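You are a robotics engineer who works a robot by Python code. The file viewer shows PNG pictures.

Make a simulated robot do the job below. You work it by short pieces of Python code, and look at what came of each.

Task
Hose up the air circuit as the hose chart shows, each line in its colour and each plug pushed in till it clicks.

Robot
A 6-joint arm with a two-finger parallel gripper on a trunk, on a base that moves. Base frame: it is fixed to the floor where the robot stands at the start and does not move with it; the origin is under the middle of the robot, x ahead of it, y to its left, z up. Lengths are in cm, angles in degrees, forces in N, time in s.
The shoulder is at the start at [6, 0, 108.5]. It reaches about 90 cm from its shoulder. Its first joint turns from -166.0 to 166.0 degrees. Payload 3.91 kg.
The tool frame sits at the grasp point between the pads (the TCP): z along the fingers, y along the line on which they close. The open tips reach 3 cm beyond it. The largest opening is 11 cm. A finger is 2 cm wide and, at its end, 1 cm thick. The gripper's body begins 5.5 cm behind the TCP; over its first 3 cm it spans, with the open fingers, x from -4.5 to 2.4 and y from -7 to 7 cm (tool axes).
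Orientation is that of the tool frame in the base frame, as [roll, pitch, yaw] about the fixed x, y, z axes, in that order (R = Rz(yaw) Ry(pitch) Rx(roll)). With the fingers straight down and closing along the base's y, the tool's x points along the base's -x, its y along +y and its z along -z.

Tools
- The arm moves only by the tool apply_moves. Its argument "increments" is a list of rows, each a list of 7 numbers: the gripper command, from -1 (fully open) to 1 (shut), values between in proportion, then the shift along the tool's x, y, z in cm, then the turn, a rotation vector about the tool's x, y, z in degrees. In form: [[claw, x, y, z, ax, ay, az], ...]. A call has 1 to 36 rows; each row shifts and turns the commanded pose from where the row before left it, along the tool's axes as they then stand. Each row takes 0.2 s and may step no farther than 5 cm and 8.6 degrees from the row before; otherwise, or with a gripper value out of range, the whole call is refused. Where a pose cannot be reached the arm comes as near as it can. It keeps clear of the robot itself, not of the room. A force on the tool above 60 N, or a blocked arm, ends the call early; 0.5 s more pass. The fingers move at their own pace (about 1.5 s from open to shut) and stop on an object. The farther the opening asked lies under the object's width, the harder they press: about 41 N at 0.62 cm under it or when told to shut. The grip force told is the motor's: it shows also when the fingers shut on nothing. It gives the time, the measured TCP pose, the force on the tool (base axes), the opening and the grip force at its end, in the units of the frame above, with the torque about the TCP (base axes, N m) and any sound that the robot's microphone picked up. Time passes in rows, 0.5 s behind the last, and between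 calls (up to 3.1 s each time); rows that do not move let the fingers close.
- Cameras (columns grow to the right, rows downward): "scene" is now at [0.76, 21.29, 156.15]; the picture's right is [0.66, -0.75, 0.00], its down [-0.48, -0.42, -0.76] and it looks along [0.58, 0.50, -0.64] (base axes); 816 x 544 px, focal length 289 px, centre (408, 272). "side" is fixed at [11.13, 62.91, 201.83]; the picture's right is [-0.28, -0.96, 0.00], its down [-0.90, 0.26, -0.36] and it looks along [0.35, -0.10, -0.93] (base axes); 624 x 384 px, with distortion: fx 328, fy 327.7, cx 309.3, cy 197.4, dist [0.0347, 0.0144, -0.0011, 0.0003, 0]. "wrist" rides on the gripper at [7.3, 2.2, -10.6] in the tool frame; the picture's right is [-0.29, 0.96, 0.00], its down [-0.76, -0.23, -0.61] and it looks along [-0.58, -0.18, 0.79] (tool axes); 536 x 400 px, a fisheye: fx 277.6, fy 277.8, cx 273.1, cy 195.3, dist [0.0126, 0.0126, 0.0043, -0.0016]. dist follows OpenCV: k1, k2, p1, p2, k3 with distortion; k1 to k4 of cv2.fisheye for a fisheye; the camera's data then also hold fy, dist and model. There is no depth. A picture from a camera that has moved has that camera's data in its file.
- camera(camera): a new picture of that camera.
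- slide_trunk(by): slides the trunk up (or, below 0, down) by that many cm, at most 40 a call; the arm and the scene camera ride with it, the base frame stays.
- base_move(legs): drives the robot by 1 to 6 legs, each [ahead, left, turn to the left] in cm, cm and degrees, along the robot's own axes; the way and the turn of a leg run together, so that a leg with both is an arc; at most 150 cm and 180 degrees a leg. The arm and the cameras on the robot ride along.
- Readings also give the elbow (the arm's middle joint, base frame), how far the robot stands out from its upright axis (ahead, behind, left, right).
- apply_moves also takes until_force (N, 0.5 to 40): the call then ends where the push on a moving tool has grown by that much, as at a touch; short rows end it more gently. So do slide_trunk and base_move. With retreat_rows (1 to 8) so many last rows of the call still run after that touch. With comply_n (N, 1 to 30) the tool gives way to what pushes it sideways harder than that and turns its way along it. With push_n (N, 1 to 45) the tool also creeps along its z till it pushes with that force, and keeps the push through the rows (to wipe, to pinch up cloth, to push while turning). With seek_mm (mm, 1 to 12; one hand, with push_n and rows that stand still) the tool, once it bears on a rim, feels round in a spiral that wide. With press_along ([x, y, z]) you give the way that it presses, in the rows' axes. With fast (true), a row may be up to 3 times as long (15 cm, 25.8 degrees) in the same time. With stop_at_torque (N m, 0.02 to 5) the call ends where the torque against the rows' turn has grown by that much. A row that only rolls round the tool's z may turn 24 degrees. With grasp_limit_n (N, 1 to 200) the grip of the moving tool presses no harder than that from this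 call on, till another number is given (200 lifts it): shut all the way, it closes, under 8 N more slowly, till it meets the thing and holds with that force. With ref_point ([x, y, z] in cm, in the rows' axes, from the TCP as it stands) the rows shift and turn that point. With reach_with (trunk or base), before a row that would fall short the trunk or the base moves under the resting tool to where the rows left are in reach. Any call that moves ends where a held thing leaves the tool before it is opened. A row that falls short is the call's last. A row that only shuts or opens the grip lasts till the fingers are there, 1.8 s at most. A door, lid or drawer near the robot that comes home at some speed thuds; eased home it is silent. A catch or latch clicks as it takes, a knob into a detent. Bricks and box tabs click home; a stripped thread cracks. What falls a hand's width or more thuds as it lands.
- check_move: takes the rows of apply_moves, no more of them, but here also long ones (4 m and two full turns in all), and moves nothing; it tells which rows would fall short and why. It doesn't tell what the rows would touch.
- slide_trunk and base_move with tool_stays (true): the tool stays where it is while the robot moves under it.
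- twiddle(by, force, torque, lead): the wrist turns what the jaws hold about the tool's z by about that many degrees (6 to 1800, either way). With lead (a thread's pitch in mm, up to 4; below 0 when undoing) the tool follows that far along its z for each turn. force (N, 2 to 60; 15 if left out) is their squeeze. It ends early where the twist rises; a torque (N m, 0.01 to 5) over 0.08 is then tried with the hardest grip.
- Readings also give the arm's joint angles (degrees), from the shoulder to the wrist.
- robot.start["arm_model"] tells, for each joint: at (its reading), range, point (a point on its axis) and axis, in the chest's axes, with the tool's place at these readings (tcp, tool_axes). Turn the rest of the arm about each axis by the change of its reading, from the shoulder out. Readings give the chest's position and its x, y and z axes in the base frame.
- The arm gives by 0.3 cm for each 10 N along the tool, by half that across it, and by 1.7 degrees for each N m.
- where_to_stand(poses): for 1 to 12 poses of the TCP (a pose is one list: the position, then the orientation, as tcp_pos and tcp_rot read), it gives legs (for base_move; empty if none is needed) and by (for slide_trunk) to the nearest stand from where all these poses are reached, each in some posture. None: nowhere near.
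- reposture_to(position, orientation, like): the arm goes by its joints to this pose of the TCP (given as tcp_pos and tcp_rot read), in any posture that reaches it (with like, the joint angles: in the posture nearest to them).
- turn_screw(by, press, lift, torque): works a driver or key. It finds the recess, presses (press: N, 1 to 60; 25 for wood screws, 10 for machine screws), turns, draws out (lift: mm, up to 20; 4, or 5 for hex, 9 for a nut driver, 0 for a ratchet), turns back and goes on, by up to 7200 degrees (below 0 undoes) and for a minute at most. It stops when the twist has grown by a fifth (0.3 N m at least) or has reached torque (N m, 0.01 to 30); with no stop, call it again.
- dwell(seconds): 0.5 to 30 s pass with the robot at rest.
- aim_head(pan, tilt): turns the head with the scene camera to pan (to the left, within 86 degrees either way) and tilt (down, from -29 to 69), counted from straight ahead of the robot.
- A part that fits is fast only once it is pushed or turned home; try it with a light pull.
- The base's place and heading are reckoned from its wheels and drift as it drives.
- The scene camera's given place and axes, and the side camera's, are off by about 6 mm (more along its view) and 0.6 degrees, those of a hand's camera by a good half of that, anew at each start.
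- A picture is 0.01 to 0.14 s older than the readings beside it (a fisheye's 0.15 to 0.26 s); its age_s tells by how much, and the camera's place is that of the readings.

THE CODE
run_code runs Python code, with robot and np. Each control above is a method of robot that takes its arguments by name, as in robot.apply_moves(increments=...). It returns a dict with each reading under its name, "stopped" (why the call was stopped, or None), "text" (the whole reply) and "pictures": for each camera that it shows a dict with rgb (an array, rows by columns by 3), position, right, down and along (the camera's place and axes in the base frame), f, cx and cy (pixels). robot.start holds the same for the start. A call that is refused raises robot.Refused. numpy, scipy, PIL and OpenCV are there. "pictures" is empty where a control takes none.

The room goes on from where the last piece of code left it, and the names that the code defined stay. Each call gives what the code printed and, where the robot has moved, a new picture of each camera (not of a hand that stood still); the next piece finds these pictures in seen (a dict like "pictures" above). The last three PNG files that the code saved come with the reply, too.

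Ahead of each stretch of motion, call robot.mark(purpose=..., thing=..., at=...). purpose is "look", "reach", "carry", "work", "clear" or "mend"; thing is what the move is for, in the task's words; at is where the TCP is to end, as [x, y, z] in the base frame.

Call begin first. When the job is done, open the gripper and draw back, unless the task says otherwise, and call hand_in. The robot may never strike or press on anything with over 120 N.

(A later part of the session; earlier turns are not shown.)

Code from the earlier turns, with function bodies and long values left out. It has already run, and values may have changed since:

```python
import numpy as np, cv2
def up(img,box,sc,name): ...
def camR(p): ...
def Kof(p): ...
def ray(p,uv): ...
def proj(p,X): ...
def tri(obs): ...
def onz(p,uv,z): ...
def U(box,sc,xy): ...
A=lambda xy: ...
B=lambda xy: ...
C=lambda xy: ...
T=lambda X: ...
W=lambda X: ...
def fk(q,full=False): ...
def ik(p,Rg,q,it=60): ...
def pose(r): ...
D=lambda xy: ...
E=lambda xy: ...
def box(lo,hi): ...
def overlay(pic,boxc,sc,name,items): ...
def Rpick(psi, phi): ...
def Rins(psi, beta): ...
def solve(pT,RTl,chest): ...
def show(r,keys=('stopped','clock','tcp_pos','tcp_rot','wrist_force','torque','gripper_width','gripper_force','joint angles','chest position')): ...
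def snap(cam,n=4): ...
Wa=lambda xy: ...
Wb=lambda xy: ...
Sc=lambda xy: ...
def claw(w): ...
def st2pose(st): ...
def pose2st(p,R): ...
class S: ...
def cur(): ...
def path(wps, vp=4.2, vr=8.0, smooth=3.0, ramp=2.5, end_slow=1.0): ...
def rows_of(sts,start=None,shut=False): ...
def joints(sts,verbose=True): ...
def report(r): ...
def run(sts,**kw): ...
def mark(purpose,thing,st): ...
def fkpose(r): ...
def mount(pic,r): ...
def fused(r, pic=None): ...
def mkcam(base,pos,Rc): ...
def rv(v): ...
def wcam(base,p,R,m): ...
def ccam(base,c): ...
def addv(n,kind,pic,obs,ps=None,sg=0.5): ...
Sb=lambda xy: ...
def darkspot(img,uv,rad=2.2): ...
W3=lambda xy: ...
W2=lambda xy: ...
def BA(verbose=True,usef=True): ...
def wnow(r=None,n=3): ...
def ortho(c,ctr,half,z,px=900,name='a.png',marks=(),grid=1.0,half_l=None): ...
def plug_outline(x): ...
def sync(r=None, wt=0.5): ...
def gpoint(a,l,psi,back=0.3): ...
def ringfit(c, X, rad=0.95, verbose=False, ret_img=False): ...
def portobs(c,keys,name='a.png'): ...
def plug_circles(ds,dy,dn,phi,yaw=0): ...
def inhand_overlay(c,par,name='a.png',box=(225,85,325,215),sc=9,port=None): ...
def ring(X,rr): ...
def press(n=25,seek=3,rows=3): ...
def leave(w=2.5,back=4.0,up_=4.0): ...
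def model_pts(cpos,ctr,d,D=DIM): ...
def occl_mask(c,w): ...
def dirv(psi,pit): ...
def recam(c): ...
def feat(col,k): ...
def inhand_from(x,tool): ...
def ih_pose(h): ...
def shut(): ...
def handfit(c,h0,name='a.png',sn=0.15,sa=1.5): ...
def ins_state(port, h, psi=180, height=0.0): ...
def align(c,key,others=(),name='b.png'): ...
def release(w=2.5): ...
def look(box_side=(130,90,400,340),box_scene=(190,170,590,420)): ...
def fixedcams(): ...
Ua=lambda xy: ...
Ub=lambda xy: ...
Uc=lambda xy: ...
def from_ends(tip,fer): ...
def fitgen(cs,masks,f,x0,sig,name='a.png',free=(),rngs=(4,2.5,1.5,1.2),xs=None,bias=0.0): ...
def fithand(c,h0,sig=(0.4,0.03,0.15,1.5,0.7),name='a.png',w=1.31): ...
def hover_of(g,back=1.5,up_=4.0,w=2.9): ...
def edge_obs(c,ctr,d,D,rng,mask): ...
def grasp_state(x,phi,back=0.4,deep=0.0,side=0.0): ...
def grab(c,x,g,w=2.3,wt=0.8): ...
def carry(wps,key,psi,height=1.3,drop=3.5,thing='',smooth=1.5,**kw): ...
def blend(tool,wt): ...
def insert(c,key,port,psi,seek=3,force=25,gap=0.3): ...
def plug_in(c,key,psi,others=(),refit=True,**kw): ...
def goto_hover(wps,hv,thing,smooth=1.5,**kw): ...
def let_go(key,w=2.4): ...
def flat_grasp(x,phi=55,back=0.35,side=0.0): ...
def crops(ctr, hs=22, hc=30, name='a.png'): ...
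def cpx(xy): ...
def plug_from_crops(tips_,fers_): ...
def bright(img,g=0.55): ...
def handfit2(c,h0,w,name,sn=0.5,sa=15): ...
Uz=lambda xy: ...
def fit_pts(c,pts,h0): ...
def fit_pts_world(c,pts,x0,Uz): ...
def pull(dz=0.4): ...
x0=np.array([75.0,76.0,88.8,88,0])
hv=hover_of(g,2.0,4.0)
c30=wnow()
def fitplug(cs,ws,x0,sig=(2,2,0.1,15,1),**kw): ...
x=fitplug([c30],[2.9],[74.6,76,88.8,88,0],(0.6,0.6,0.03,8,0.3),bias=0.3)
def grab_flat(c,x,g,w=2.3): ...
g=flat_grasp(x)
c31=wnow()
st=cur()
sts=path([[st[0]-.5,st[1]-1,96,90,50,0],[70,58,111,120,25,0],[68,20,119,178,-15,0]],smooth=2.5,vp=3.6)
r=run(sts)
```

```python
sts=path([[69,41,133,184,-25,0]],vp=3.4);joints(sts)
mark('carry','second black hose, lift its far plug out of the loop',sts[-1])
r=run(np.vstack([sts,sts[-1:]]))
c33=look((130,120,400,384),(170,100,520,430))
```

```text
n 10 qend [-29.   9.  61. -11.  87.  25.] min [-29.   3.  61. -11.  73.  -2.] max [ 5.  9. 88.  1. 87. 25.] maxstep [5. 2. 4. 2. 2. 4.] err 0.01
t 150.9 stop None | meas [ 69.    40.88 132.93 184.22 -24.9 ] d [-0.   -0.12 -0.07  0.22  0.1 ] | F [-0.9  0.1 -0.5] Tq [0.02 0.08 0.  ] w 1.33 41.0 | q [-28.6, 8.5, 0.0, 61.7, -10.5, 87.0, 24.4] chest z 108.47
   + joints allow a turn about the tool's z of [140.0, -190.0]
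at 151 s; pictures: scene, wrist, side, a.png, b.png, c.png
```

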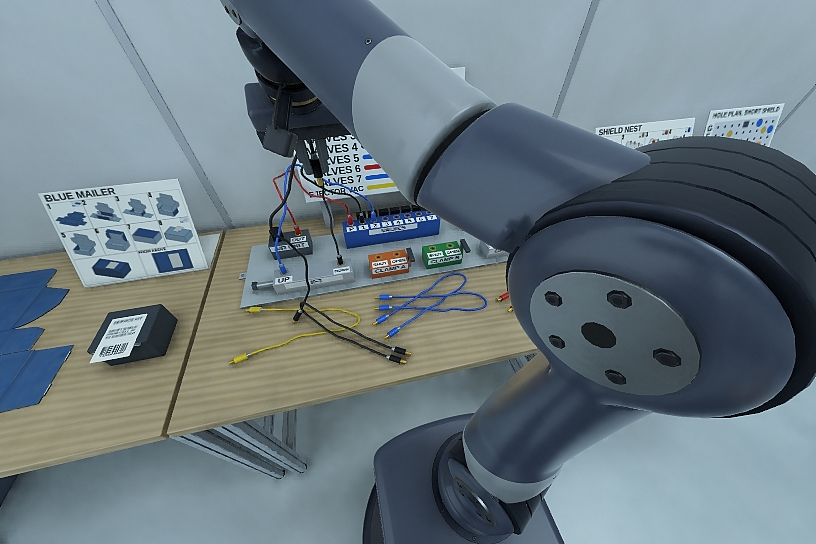

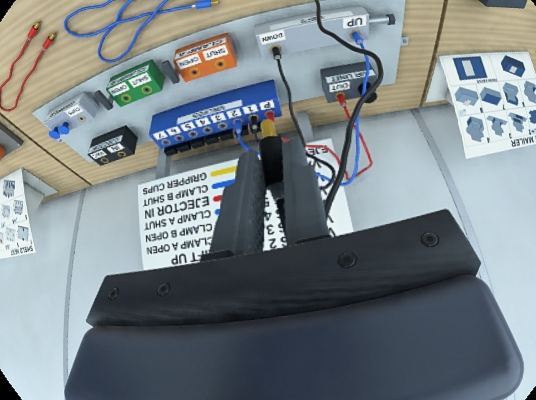

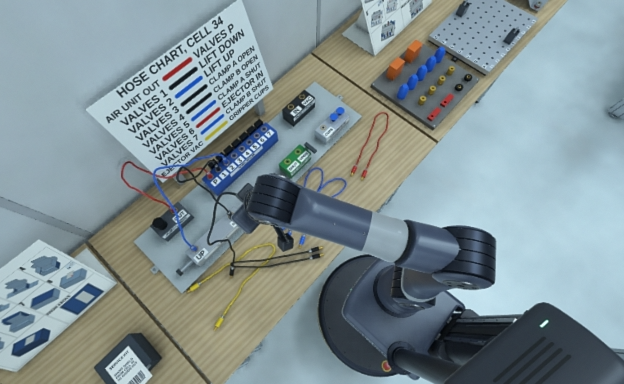

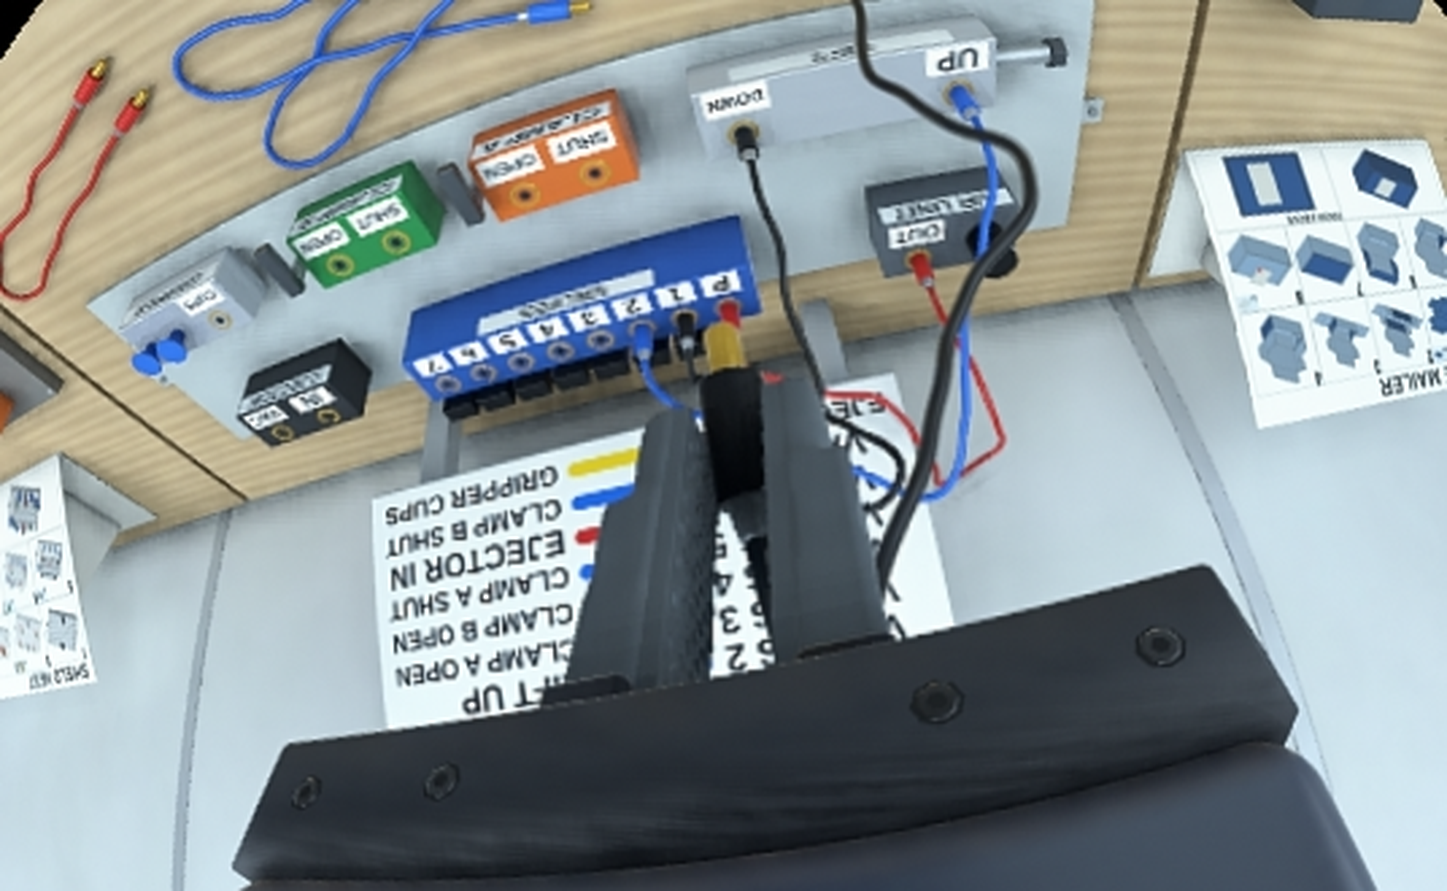

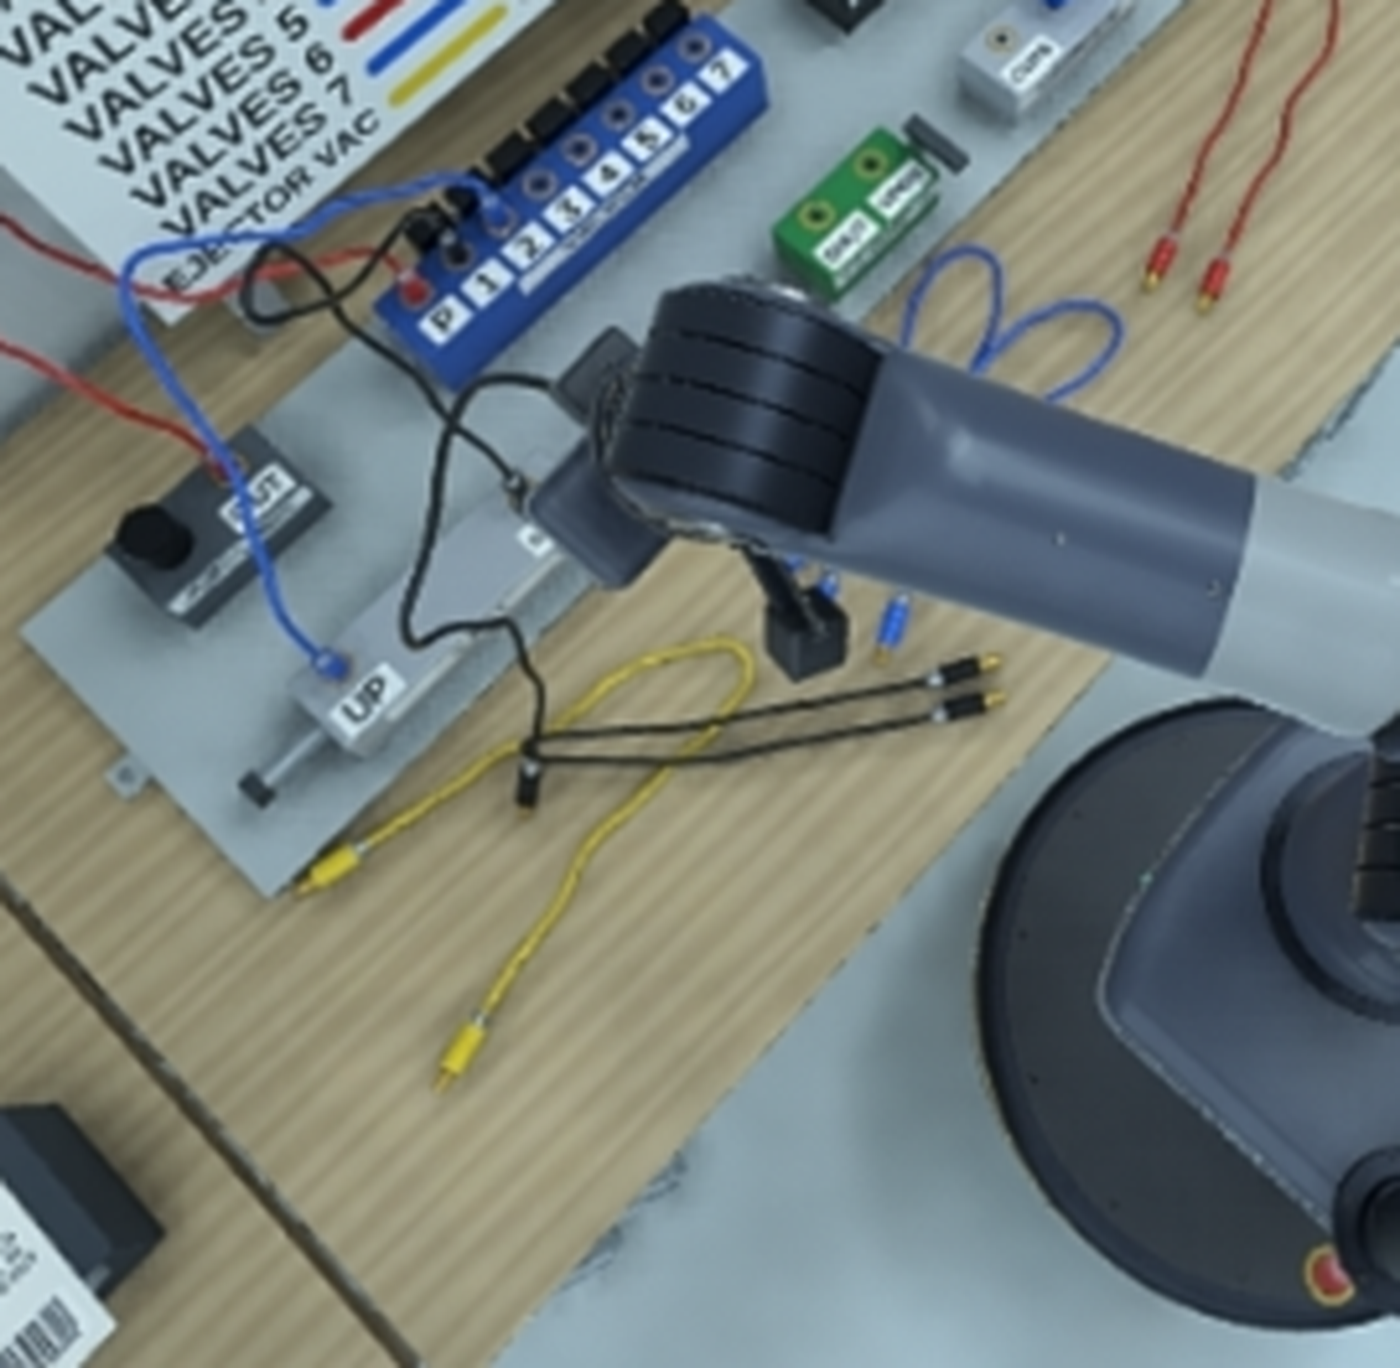

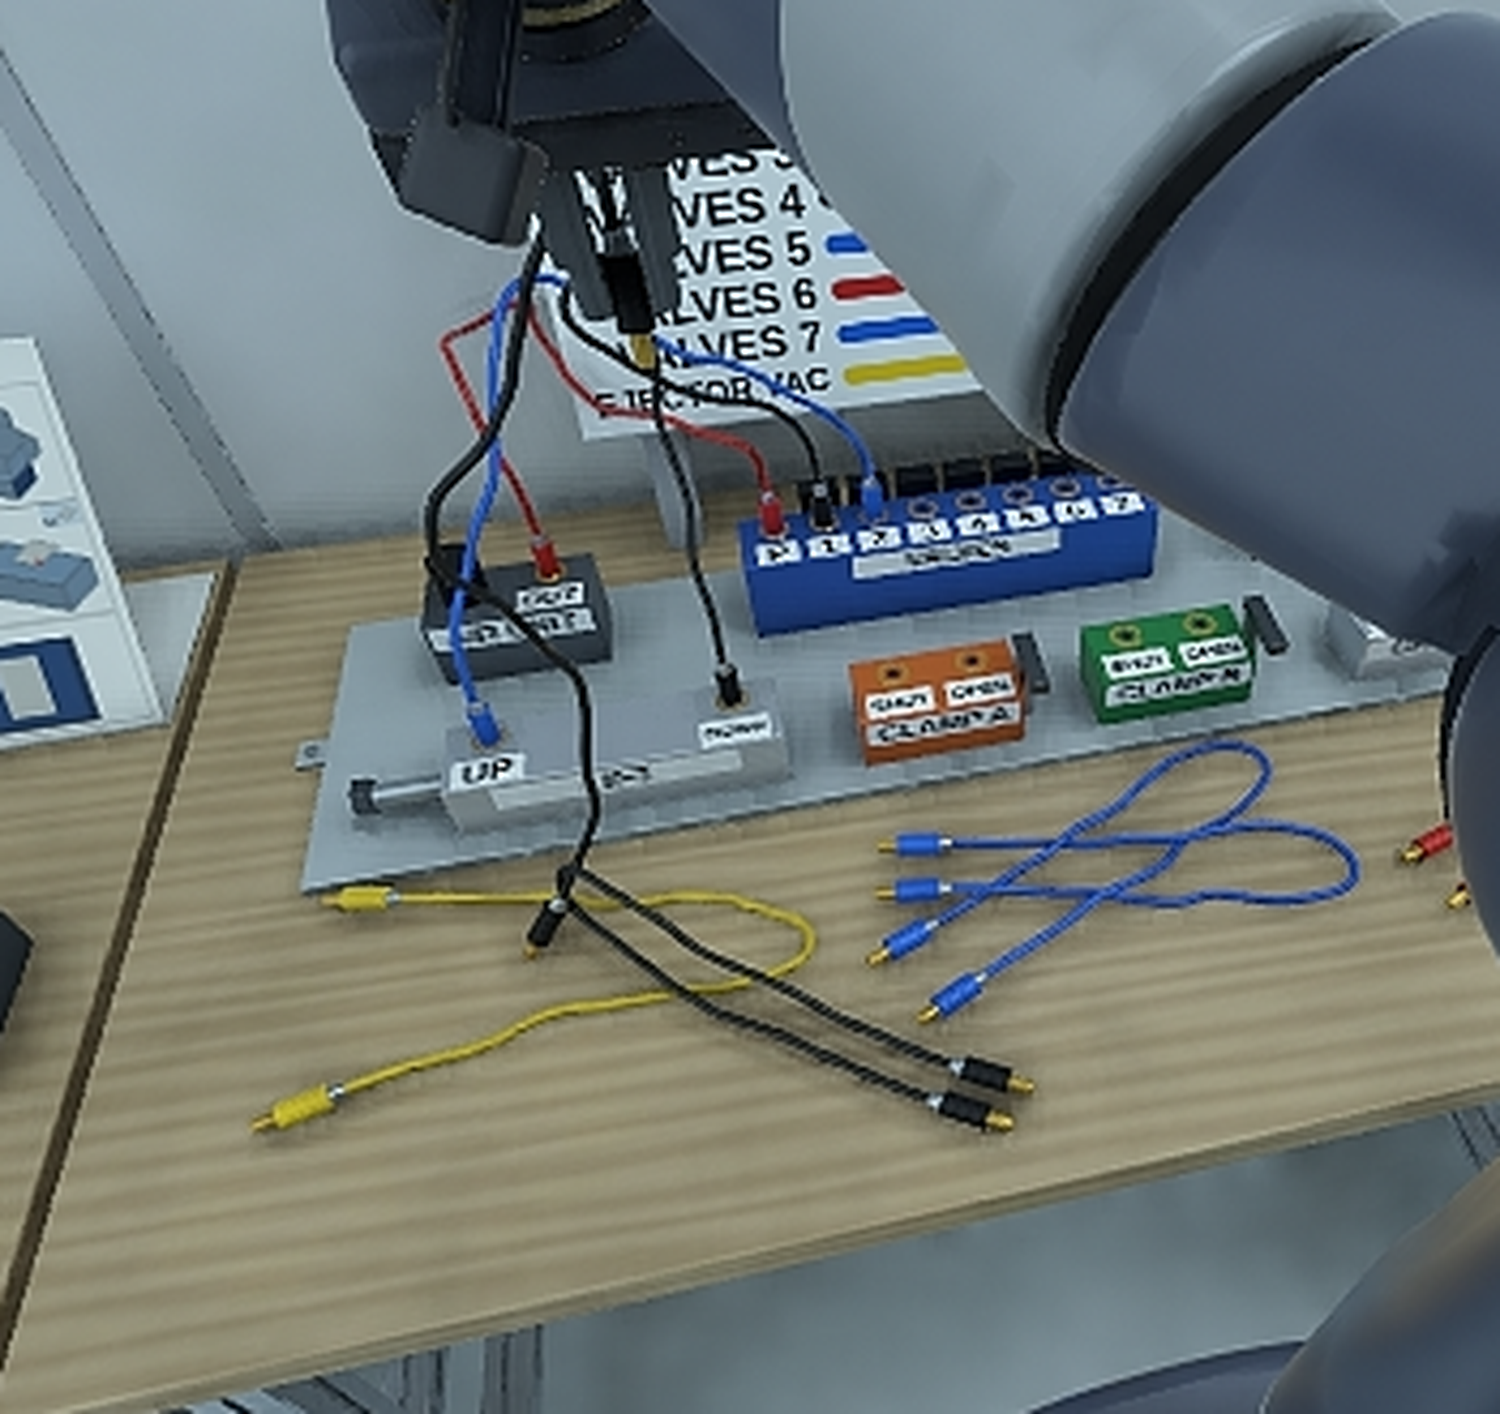

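```python
sts=path([[69,37,143,184,-35,0]],vp=3.4);joints(sts);print(robot.check_move(increments=rows_of(sts)[0])['text'])
mark('carry','second black hose, lift its far plug out of the loop',sts[-1])
r=run(np.vstack([sts,sts[-1:]]))
c33=look((160,160,360,360),(220,200,460,400))
```

```text
n 6 qend [-25.   6.  50. -13.  92.  19.] min [-29.   6.  50. -13.  87.  19.] max [-25.   8.  62. -10.  92.  24.] maxstep [1. 1. 3. 1. 1. 2.] err 0.01
every row is in reach
t 152.7 stop None | meas [ 68.93  36.77 142.93 183.9  -35.1 ] d [-0.07 -0.23 -0.07 -0.1  -0.1 ] | F [ 0.5 -0.4 -0.5] Tq [-0.    0.04 -0.02] w 1.33 41.1 | q [-24.6, 5.3, 0.0, 50.2, -12.3, 91.3, 18.3] chest z 108.47
   + joints allow a turn about the tool's z of [150.0, -190.0]
at 154 s; pictures: scene, wrist, side, a.png, b.png, c.png
```

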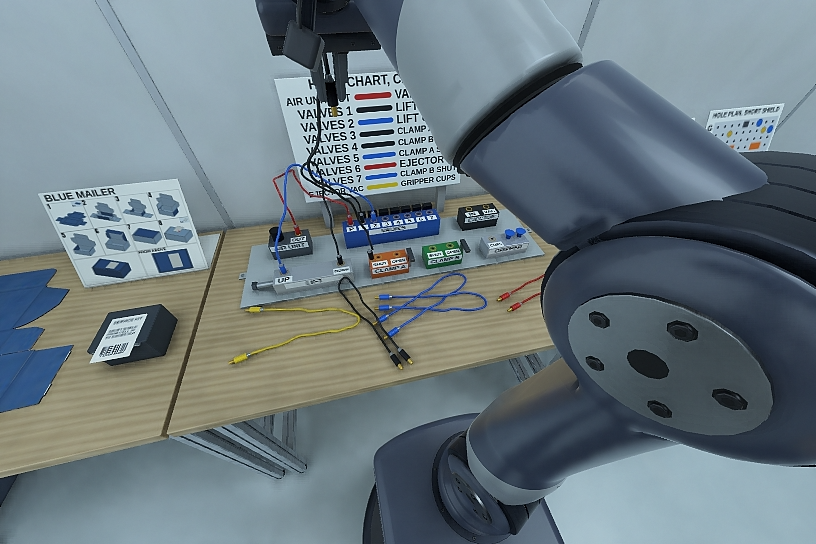

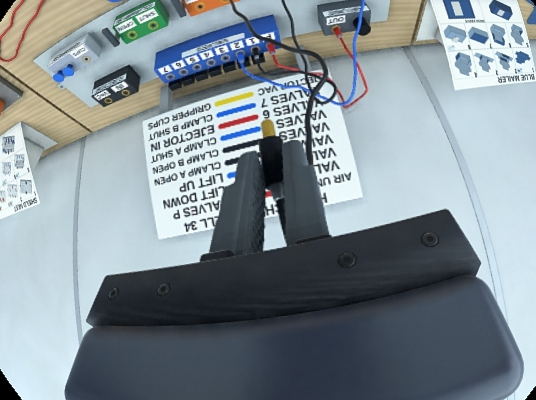

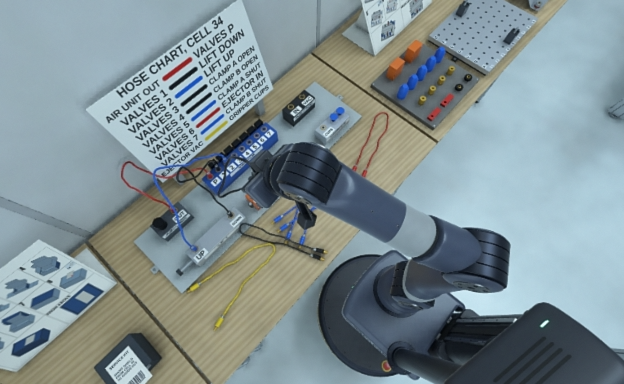

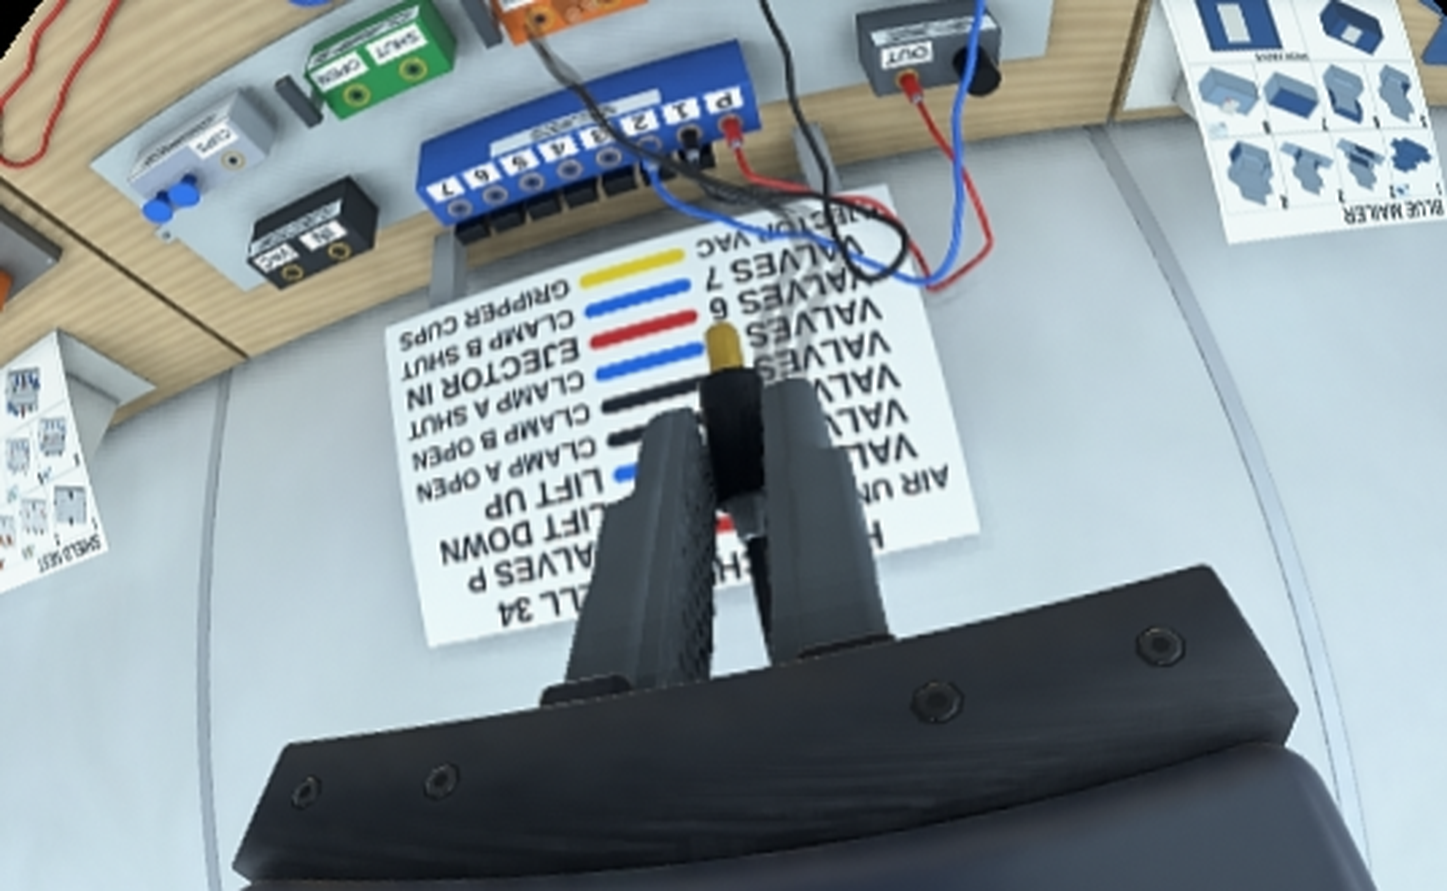

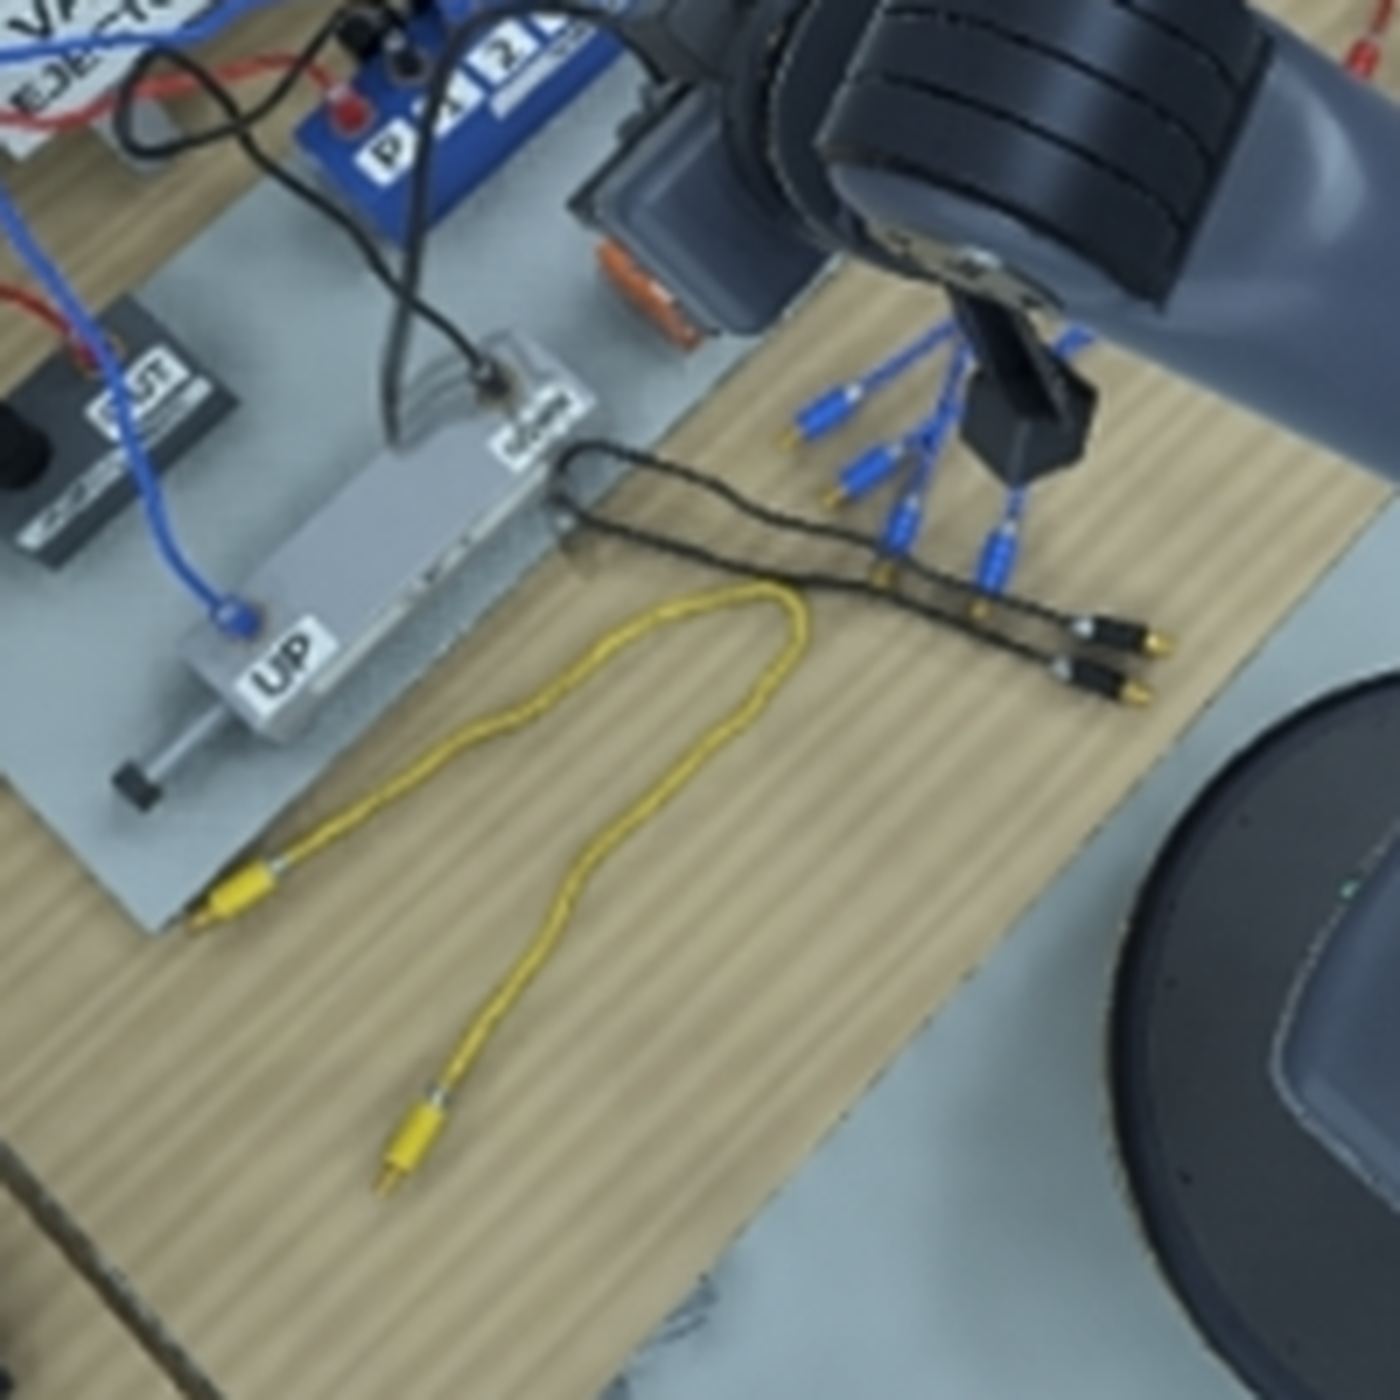

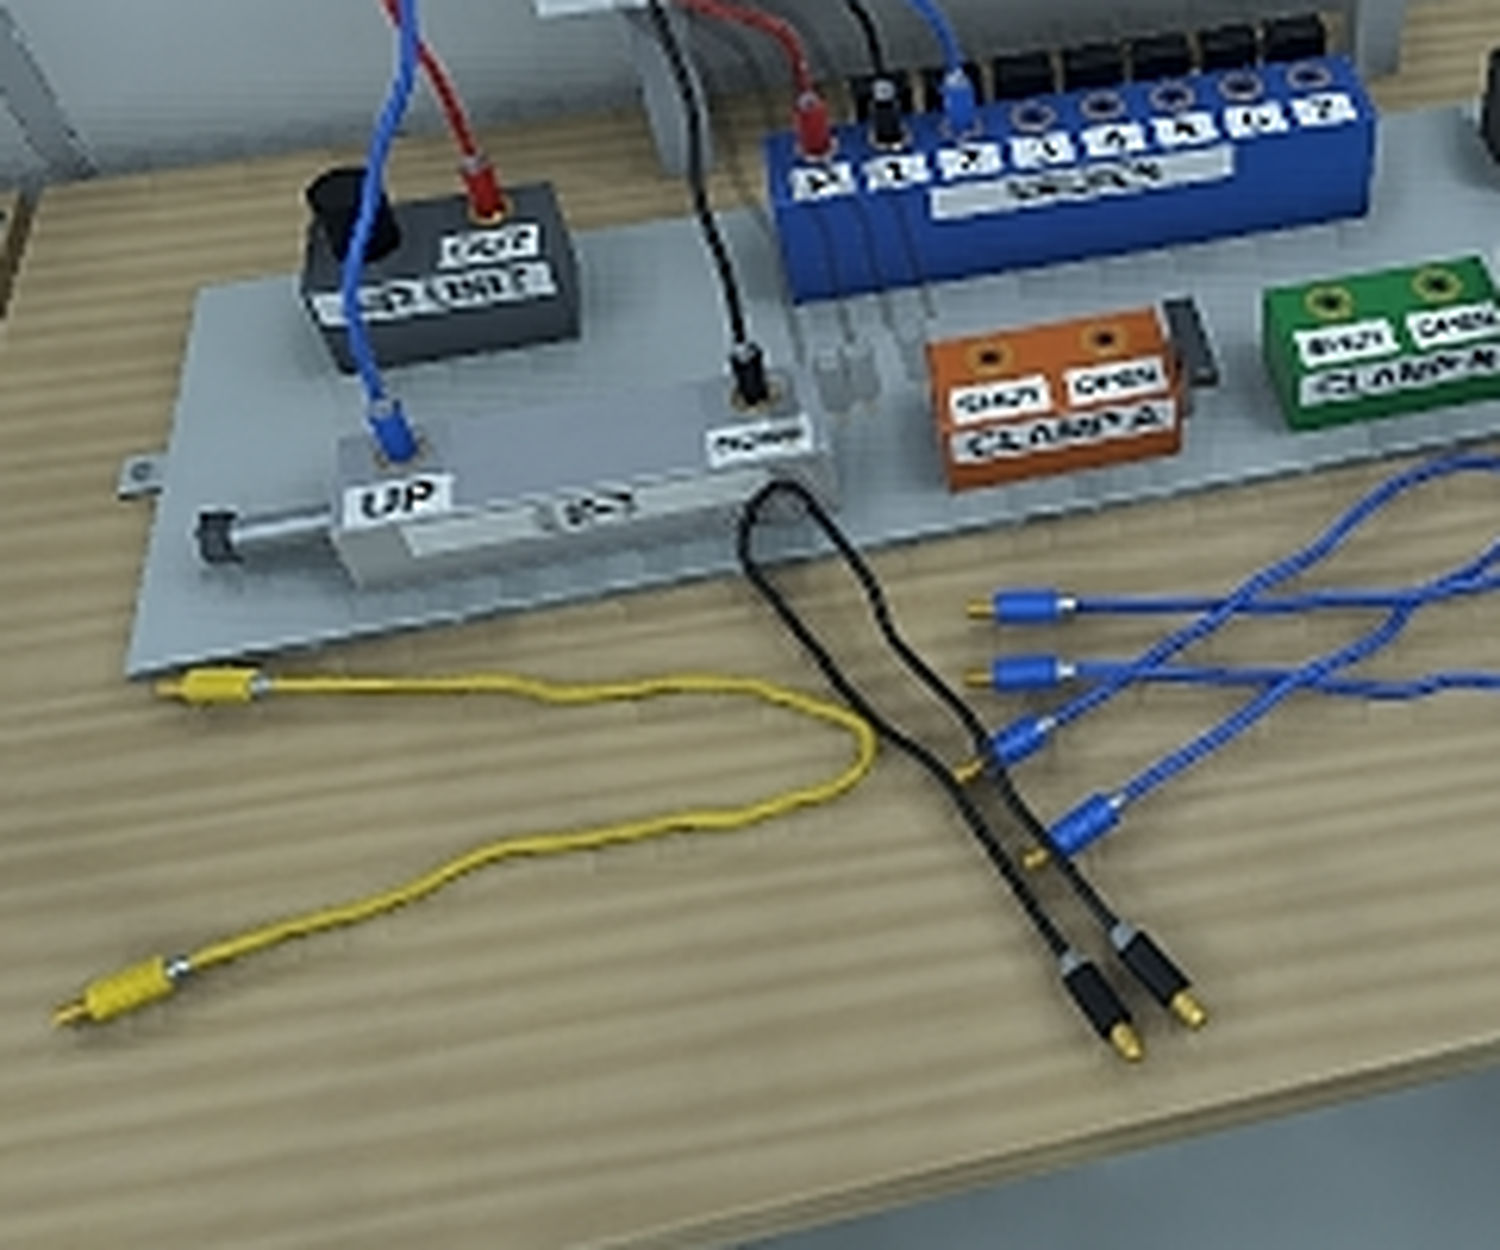

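```python
print(cur())
c=look()
```

```text
[ 69.  37. 143. 184. -35.]
at 158 s; pictures: a.png, b.png, c.png
```

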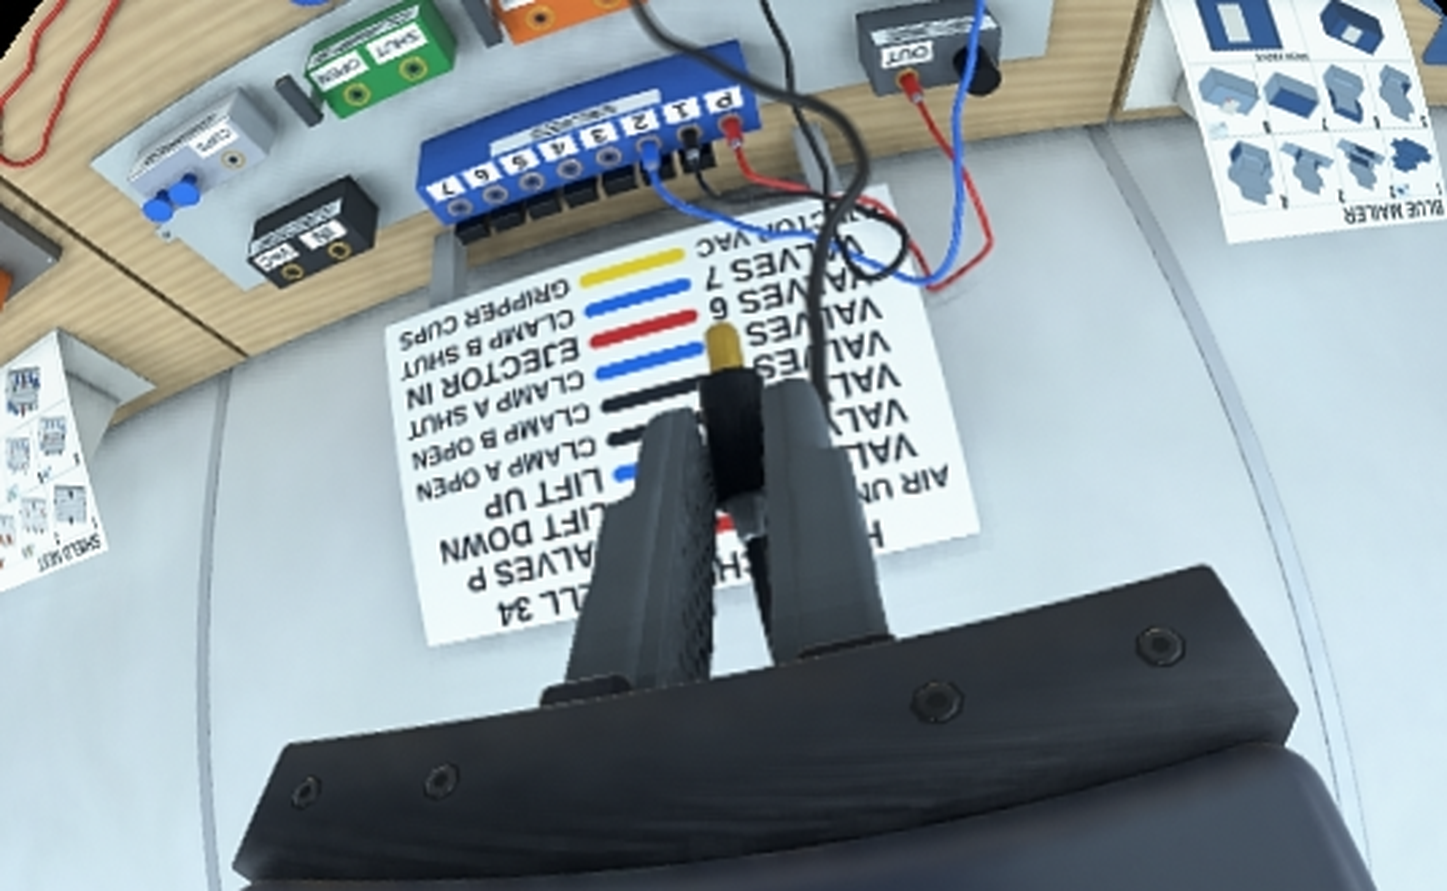

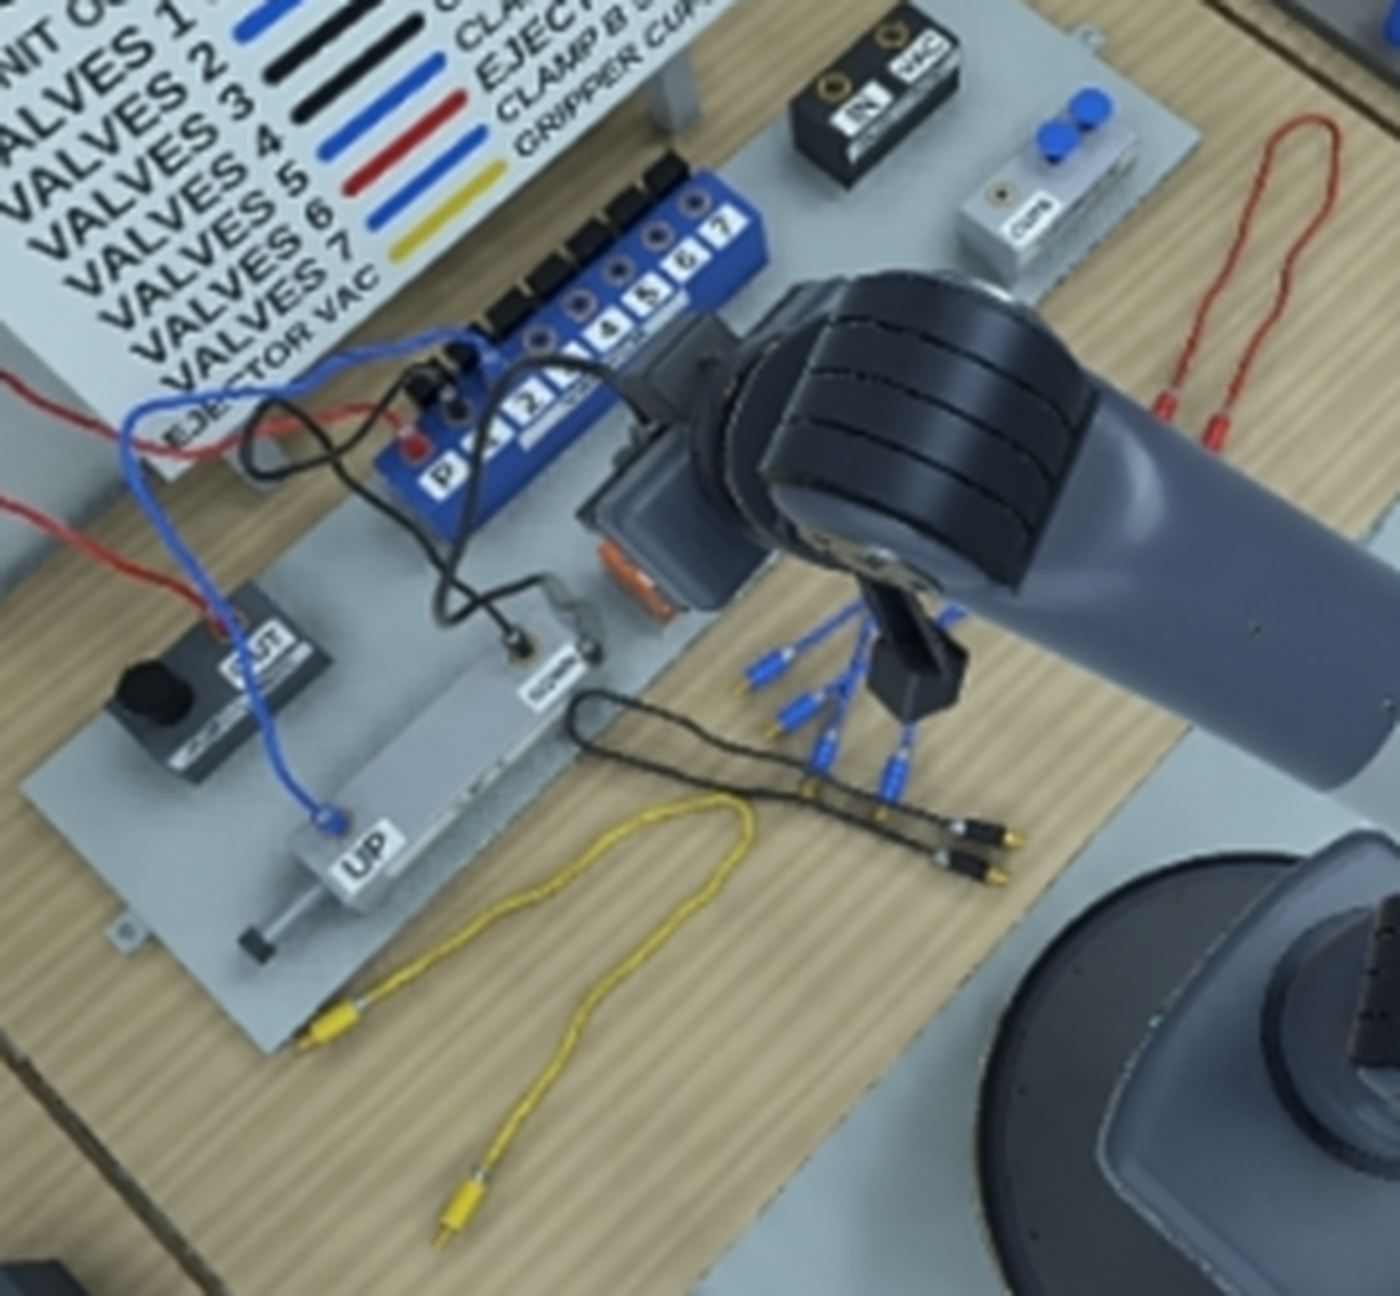

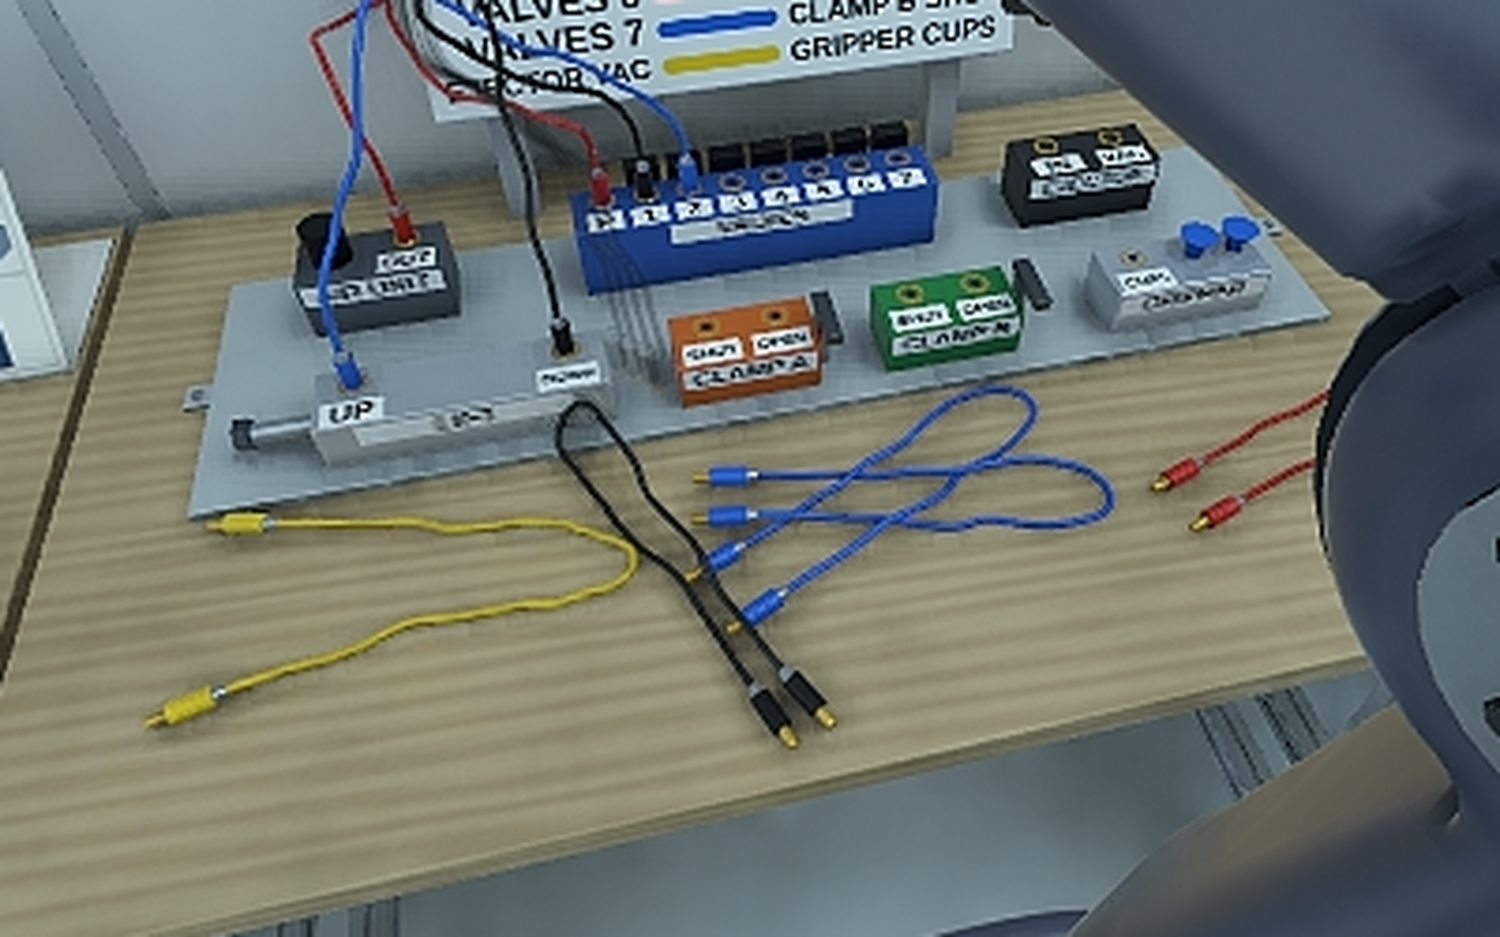

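```python
S.side=snap('side',1);S.scene=snap('scene',1)
up(S.side['rgb'],(180,120,340,260),8,'b.png');up(S.scene['rgb'],(220,60,480,330),4.5,'c.png')
```

```text
at 161 s; pictures: b.png, c.png
```

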